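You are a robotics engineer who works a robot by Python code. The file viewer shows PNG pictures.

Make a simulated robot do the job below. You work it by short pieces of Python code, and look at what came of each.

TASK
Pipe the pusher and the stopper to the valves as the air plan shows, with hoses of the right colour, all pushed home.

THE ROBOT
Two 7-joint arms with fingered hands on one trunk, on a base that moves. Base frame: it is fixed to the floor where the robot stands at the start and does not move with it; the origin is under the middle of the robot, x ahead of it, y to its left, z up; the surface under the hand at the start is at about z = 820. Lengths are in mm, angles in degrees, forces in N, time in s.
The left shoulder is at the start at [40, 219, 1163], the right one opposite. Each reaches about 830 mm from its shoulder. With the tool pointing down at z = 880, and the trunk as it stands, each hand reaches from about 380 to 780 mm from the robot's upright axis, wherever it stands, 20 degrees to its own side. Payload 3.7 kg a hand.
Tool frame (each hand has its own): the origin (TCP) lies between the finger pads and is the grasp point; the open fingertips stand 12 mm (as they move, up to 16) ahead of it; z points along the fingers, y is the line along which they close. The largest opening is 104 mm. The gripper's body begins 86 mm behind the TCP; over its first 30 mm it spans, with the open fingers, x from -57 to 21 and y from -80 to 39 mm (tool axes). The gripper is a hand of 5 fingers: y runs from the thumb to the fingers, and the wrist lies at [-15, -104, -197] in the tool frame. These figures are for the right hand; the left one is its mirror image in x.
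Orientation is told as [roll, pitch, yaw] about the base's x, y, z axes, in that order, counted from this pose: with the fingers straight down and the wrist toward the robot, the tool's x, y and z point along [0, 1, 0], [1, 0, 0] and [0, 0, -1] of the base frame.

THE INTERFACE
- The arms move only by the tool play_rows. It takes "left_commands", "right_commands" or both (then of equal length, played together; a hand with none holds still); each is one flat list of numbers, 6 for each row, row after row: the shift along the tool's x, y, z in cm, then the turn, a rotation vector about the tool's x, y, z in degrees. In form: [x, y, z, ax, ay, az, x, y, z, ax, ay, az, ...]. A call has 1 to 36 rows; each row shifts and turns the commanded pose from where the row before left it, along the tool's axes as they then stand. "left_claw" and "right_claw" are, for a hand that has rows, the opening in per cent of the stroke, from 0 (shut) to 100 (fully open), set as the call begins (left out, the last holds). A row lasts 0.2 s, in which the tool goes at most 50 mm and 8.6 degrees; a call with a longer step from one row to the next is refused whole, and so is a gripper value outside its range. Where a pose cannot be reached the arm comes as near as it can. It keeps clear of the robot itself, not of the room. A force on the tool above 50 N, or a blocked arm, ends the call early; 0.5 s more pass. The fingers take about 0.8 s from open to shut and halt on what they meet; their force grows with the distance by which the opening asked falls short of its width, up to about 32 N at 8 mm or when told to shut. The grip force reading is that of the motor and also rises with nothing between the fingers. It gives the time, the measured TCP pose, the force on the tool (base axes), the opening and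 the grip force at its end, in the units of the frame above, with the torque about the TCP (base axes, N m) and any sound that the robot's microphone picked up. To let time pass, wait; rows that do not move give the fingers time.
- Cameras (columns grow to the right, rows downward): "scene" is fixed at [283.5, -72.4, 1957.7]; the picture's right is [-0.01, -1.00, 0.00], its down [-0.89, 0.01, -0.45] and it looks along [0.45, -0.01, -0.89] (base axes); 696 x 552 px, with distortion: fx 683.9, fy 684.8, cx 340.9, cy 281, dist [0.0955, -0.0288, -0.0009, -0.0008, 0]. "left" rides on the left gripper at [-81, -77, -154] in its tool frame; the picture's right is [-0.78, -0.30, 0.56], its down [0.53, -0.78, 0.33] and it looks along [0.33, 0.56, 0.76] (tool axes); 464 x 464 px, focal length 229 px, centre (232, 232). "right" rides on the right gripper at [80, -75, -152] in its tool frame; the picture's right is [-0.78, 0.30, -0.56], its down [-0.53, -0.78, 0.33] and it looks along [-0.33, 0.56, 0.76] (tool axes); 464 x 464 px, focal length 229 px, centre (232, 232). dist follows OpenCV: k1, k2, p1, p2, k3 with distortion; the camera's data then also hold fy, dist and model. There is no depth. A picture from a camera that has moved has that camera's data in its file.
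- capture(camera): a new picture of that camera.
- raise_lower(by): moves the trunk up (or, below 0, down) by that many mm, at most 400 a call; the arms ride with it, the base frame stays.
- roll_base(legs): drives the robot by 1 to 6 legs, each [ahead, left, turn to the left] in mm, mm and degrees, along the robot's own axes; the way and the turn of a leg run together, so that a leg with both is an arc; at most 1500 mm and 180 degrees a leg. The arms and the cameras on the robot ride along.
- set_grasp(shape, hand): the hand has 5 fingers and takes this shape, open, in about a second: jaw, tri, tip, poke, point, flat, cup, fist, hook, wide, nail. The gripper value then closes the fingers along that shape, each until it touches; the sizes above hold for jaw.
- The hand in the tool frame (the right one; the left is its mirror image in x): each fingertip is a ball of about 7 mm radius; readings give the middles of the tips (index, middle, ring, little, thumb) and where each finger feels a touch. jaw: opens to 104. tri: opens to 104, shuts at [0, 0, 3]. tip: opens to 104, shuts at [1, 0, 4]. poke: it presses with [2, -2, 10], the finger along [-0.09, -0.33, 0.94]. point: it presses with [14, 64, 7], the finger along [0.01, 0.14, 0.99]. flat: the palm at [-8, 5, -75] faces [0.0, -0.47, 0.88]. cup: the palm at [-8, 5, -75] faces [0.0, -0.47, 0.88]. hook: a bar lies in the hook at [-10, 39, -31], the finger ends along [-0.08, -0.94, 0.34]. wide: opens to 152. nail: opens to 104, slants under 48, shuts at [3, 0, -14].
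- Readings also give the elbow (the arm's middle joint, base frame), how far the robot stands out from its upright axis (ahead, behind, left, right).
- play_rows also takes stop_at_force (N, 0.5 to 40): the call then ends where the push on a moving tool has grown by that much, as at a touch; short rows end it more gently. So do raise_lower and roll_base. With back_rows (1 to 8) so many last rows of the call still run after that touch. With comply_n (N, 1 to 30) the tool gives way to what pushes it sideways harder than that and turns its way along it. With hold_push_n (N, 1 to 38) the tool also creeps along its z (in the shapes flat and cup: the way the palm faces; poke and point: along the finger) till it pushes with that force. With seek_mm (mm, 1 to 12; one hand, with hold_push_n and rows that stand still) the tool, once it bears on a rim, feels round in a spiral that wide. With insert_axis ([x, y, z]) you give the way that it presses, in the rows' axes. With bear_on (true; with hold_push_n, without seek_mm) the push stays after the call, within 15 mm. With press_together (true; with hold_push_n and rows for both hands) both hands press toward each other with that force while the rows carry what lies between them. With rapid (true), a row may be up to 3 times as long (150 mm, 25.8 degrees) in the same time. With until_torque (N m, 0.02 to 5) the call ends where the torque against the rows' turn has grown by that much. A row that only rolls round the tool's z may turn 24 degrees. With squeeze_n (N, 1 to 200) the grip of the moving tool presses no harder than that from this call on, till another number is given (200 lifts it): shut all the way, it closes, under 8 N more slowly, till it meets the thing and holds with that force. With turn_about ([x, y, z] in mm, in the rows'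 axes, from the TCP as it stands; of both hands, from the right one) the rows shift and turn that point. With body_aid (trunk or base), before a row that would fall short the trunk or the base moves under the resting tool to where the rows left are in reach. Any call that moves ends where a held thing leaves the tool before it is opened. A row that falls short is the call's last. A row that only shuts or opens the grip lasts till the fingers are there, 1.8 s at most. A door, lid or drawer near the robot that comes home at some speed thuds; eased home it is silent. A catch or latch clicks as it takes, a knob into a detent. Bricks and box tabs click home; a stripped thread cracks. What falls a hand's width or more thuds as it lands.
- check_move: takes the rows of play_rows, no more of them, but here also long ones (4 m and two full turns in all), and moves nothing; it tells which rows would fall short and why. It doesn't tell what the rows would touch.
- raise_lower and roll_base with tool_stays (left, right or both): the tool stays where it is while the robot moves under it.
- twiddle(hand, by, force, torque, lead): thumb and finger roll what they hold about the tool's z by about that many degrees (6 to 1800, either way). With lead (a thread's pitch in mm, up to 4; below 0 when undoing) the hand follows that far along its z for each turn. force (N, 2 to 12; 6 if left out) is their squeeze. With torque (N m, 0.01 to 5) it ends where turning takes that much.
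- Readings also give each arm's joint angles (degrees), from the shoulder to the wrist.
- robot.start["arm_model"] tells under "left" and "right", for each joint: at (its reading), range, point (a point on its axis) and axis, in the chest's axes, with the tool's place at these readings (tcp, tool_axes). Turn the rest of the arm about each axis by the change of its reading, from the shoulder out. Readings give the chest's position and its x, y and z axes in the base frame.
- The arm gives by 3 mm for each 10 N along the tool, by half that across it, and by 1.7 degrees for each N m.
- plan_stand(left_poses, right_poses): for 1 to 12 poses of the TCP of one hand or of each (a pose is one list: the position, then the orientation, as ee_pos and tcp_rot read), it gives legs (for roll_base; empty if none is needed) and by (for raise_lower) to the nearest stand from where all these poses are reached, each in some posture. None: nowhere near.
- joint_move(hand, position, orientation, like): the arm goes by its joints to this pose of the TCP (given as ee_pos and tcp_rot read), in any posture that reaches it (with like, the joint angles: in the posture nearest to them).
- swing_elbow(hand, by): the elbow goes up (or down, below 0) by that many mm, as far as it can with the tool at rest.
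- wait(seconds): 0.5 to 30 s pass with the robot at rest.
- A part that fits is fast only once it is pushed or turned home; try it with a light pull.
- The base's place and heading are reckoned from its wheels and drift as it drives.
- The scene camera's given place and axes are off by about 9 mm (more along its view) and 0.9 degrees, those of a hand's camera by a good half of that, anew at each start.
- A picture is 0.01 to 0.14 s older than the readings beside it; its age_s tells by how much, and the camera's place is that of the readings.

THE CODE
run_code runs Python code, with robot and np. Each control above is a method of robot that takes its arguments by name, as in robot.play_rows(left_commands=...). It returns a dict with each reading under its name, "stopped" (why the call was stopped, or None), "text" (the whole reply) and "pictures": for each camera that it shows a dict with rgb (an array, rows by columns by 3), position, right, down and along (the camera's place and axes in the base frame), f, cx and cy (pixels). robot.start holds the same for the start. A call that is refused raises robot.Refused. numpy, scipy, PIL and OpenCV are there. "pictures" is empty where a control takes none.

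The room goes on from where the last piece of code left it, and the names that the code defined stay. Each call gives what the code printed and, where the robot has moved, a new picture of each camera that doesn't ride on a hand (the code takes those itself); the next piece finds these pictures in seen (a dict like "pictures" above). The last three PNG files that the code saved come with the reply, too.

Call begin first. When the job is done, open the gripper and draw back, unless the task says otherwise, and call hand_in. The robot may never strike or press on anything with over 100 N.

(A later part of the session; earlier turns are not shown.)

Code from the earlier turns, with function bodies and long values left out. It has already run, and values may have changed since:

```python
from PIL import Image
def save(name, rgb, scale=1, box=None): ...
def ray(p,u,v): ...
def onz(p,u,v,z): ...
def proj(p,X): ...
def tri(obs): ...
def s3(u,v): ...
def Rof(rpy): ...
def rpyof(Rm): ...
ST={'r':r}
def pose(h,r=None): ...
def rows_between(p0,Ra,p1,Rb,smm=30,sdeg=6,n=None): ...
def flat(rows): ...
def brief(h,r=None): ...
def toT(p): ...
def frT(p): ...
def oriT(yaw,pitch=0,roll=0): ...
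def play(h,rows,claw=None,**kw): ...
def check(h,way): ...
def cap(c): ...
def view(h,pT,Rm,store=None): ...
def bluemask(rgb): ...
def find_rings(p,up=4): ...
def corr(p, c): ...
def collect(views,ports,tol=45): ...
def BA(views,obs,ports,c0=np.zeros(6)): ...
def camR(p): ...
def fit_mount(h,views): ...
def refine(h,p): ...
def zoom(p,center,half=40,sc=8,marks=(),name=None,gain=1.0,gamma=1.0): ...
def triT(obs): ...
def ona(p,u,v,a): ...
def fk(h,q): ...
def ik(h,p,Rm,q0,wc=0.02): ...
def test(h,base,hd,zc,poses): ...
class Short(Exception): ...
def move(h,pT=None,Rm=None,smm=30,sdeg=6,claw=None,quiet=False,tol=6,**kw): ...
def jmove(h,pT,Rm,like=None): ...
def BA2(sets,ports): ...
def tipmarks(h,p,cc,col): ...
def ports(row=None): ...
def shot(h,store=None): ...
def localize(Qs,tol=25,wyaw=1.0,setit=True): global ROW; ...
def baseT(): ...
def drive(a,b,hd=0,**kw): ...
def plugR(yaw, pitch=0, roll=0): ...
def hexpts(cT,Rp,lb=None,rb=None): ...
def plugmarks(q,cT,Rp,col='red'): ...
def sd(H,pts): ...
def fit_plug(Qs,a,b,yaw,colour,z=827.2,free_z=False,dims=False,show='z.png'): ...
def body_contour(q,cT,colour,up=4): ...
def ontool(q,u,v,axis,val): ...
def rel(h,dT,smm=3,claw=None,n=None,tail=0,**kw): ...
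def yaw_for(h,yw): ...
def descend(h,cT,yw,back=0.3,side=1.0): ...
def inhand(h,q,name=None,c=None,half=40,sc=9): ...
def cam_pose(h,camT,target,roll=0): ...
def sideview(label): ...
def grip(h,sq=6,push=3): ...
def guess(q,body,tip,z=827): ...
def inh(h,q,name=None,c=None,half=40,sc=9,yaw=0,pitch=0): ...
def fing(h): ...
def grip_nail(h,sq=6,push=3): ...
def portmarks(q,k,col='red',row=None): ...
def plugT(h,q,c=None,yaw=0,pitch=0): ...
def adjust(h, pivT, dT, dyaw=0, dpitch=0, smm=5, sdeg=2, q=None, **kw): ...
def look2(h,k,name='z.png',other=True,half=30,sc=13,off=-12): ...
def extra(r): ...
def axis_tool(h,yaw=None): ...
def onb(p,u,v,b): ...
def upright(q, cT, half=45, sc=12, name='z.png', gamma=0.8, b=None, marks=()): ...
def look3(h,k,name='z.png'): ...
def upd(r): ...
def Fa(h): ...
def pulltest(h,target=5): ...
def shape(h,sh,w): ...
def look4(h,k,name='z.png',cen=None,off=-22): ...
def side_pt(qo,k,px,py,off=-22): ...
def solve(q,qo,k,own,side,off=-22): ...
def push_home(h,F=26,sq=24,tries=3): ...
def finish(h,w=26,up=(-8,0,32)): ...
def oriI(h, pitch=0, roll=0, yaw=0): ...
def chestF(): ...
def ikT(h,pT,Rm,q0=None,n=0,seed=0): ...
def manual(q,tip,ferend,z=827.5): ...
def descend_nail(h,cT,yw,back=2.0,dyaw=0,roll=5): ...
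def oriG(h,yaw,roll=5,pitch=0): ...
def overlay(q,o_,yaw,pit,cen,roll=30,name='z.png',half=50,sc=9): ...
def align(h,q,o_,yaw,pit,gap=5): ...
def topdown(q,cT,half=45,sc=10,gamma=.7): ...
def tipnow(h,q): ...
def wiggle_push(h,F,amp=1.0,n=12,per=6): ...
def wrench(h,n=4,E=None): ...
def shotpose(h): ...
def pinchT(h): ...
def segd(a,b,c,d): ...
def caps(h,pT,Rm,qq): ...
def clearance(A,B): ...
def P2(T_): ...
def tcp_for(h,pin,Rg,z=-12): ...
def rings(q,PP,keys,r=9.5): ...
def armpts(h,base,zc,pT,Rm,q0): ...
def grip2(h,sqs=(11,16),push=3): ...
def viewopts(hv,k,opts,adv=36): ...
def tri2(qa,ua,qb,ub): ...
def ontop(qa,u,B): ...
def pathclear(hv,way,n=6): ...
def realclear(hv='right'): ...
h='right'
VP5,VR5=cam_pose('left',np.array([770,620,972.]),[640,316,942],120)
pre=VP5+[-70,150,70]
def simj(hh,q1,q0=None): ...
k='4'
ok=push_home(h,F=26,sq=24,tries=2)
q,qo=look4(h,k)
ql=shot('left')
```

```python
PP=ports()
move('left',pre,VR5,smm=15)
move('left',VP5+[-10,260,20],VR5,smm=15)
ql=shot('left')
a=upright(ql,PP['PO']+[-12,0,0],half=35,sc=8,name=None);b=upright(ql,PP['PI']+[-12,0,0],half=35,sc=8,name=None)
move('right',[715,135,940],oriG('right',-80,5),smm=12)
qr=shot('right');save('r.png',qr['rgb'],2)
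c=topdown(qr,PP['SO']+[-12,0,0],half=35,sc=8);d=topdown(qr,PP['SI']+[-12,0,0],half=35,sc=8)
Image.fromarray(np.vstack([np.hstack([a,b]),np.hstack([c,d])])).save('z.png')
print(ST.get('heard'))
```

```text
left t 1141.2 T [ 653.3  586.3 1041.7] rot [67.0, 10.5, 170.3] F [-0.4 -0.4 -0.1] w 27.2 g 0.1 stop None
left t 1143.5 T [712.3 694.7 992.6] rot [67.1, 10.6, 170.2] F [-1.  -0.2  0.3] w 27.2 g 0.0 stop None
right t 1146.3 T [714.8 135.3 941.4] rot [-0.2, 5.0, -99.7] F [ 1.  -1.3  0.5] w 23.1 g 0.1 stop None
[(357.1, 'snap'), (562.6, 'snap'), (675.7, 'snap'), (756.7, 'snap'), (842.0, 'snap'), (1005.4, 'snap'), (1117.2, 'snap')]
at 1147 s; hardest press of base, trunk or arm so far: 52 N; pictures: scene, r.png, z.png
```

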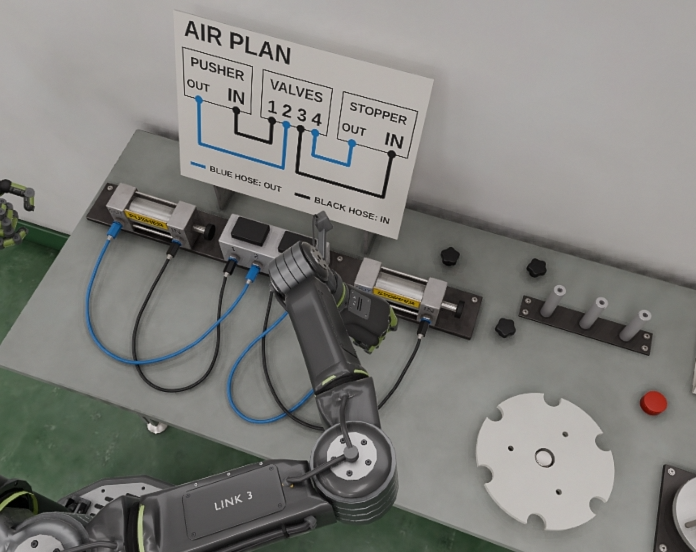

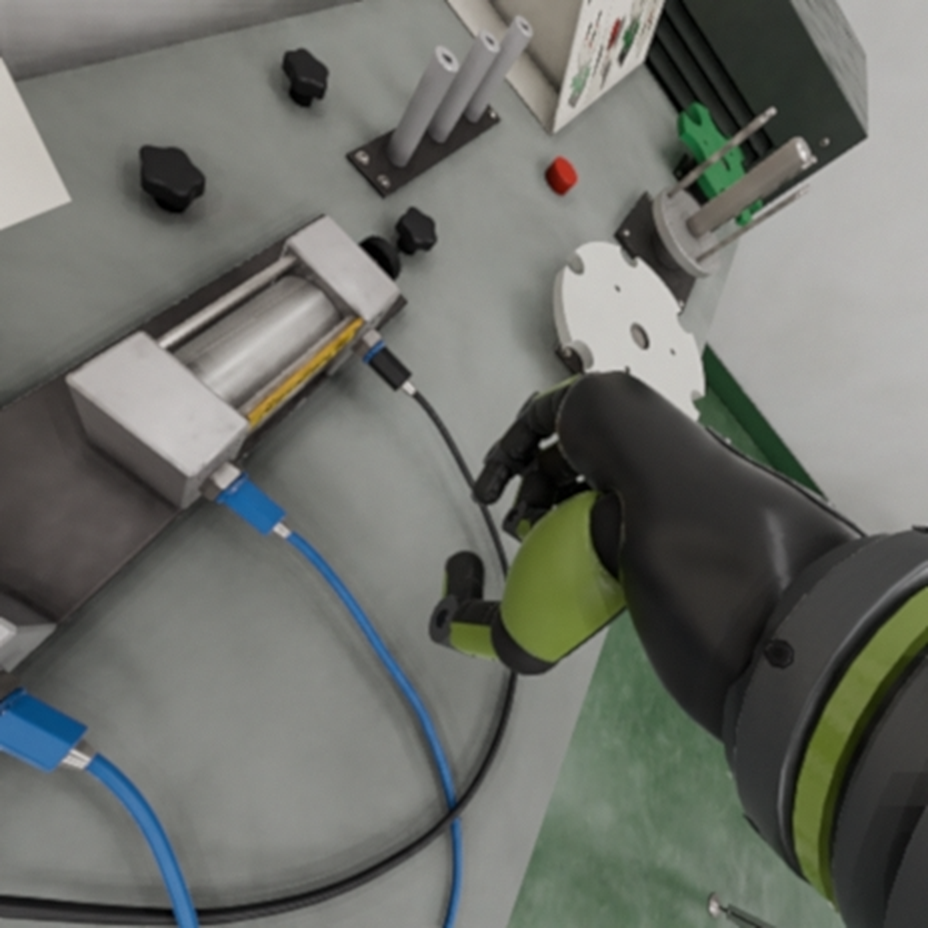

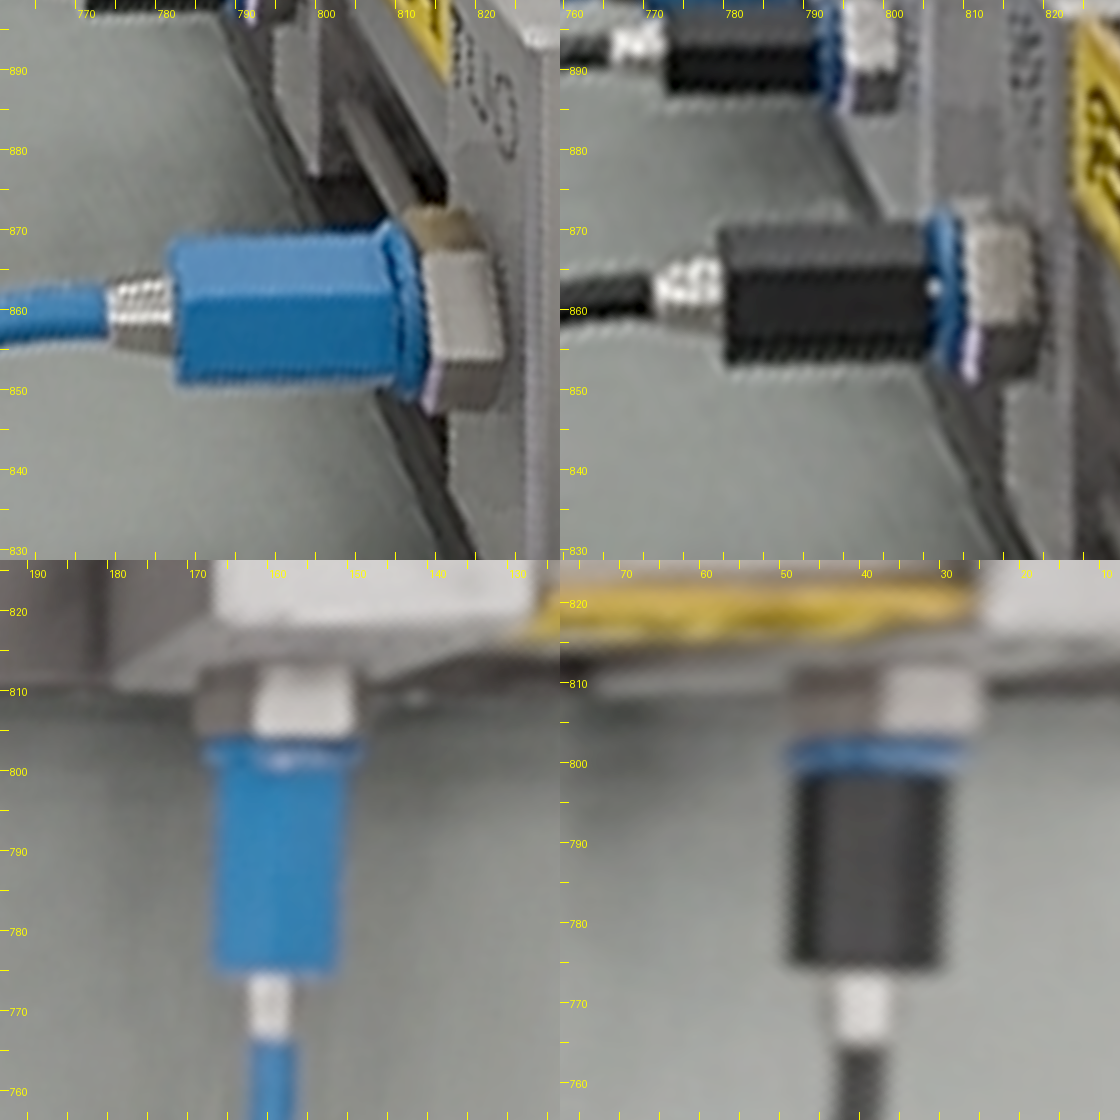

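```python
move('right',[640,140,1020],oriG('right',-60,0),smm=15)
tg=VP5+[34,60,0]
c,ob=pathclear('left',[(tg+[-20,60,15],VR5),(tg,VR5)])
move('left',tg+[-20,60,15],VR5,smm=15)
r=move('left',tg,VR5,smm=8,stop_at_force=3)
ql=shot('left');print(toT(ql['position']))
ims=[upright(ql,PP[kk]+[-10,0,0],half=26,sc=10,name=None) for kk in ('PI','1','2')]
Image.fromarray(np.hstack(ims)).save('z.png')
```

```text
right t 1148.8 T [ 640.5  139.6 1020.7] rot [0.2, -0.1, -80.1] F [-0.9 -0.2  0. ] w 23.1 g 0.1 stop None
clear [328, 328, 328, 328, 328, 308, 301, 294, 287, 280, 274, 267] spindle [1043, 1020, 997, 974, 951, 928, 918, 909, 899, 889, 880, 870] last elbow [ 565.  840. 1119.]
left t 1151.1 T [736.4 554.1 987.6] rot [66.9, 10.5, 170.2] F [-0.5 -0.2  1.1] w 27.2 g 0.1 stop None
left t 1154.0 T [757.3 496.3 973.6] rot [67.4, 10.5, 170.4] F [-0.1 -0.  -0.2] w 27.2 g 0.1 stop None
[799.07 669.9  966.34]
at 1155 s; hardest press of base, trunk or arm so far: 52 N; pictures: scene, z.png
```

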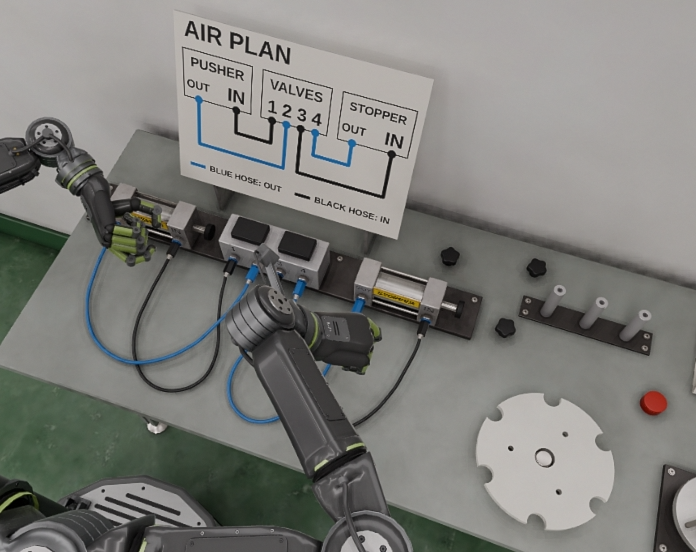

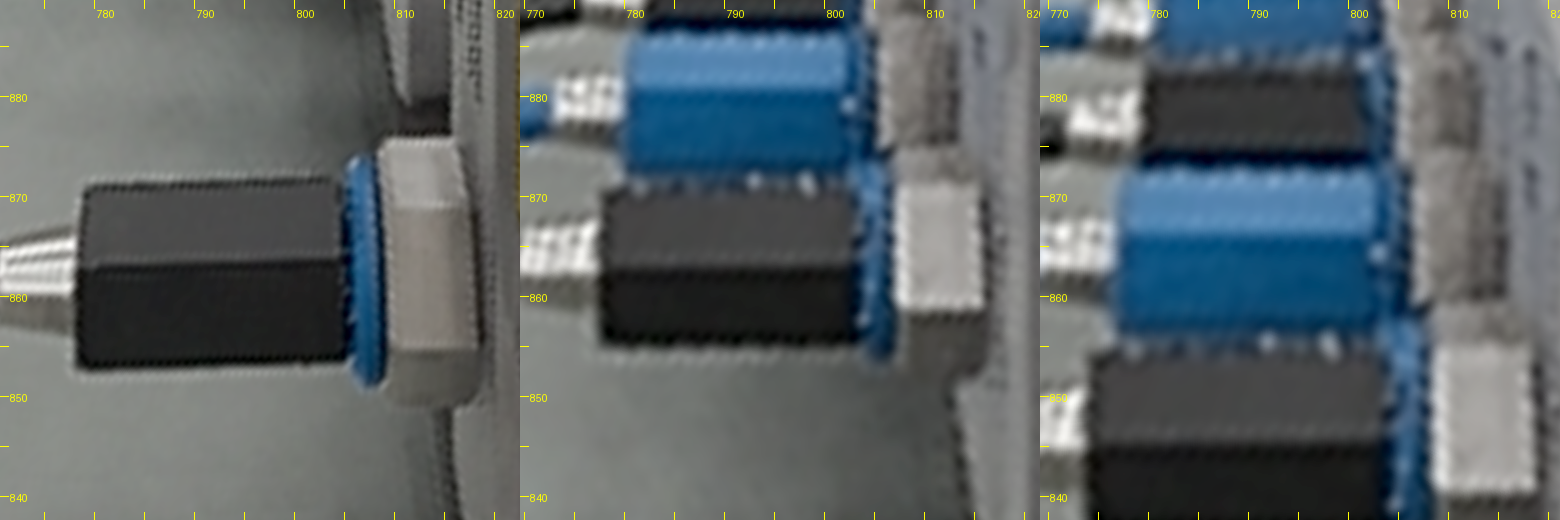

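```python
move('left',[660,640,1050],VR5,smm=15)
move('left',[640,800,1070],VR5,smm=20)
move('right',[620,200,1040],oriG('right',-30,0),smm=15)
r=upd(robot.play_rows(left_commands=[0]*30,right_commands=[0]*30,left_claw=100,right_claw=100))
r=upd(robot.roll_base(legs=[[-250,0,0]]));print(r['stopped'],baseT(),toT(r['left_ee_pos']),toT(r['right_ee_pos']),r['left_gripper_width'],r['right_gripper_width'])
upd(robot.wait(seconds=3))
p=cap('scene');save('s.png',p['rgb'],2)
p0=robot.start['pictures']['scene']['rgb']
Image.fromarray(np.hstack([p0,p['rgb']])).save('z.png')
print([l for l in ST['r']['text'].split('\n') if 'press' in l or 'stops' in l or 'lean' in l])
```

```text
left t 1158.2 T [ 660.9  640.1 1047.5] rot [67.5, 10.5, 170.4] F [ 0.3 -0.8  0.2] w 27.2 g 0.1 stop None
left t 1160.6 T [ 639.5  801.  1072. ] rot [67.0, 10.5, 170.3] F [0.8 0.3 0. ] w 27.2 g 0.1 stop None
right t 1162.9 T [ 619.  199. 1040.] rot [0.1, -0.2, -49.9] F [-0.3  0.9 -0.1] w 23.1 g 0.1 stop None
None (array([-26.77, 546.61]), -0.3000000000000007) [ 385.37  801.33 1073.6 ] [ 364.46  197.99 1039.7 ] 98.7 96.3
['hardest press of base, trunk or arm so far: 52 N', 'stops so far: 1']
at 1175 s; hardest press of base, trunk or arm so far: 52 N; pictures: scene, s.png, z.png
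```

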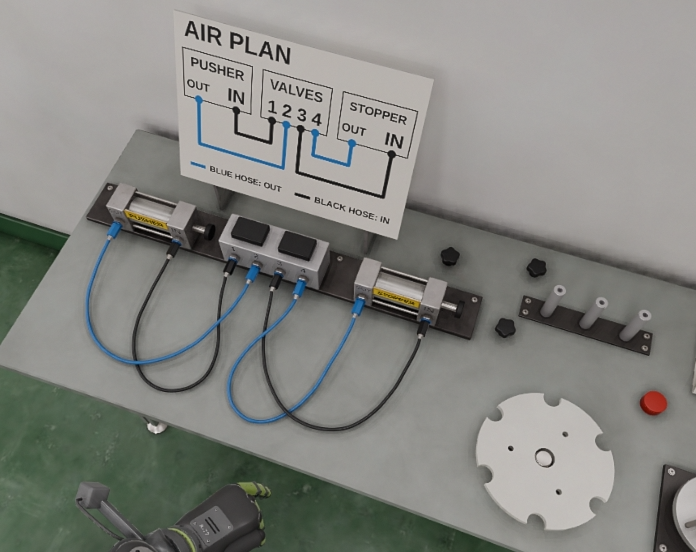

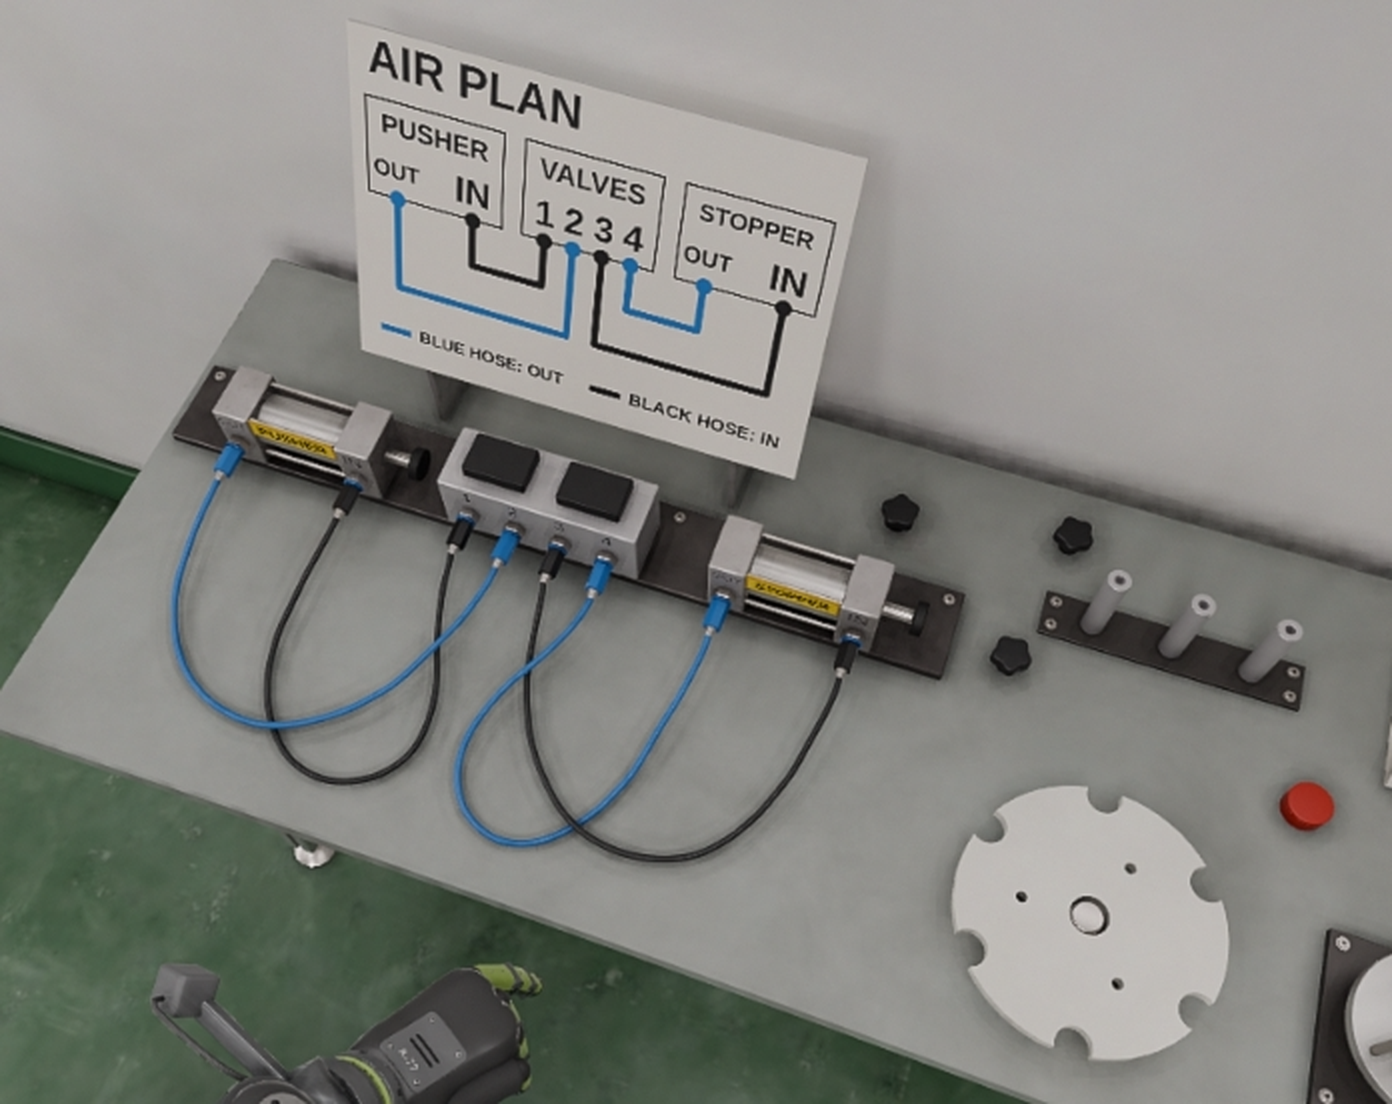

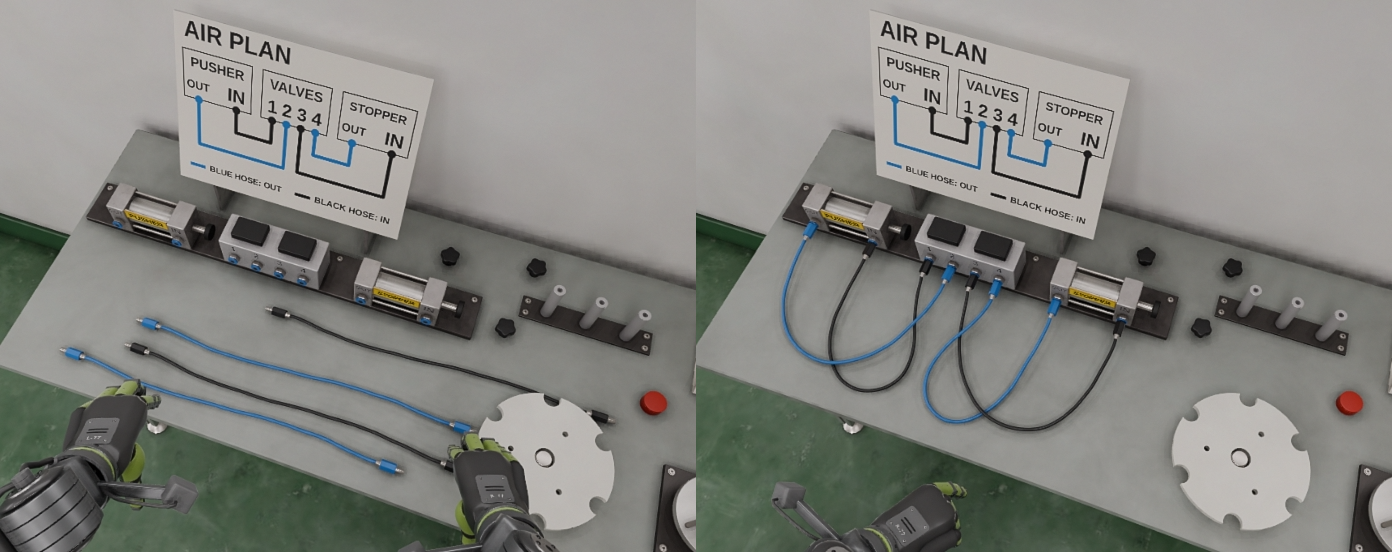

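Request:
hand_in()

```text
Handed in.
```

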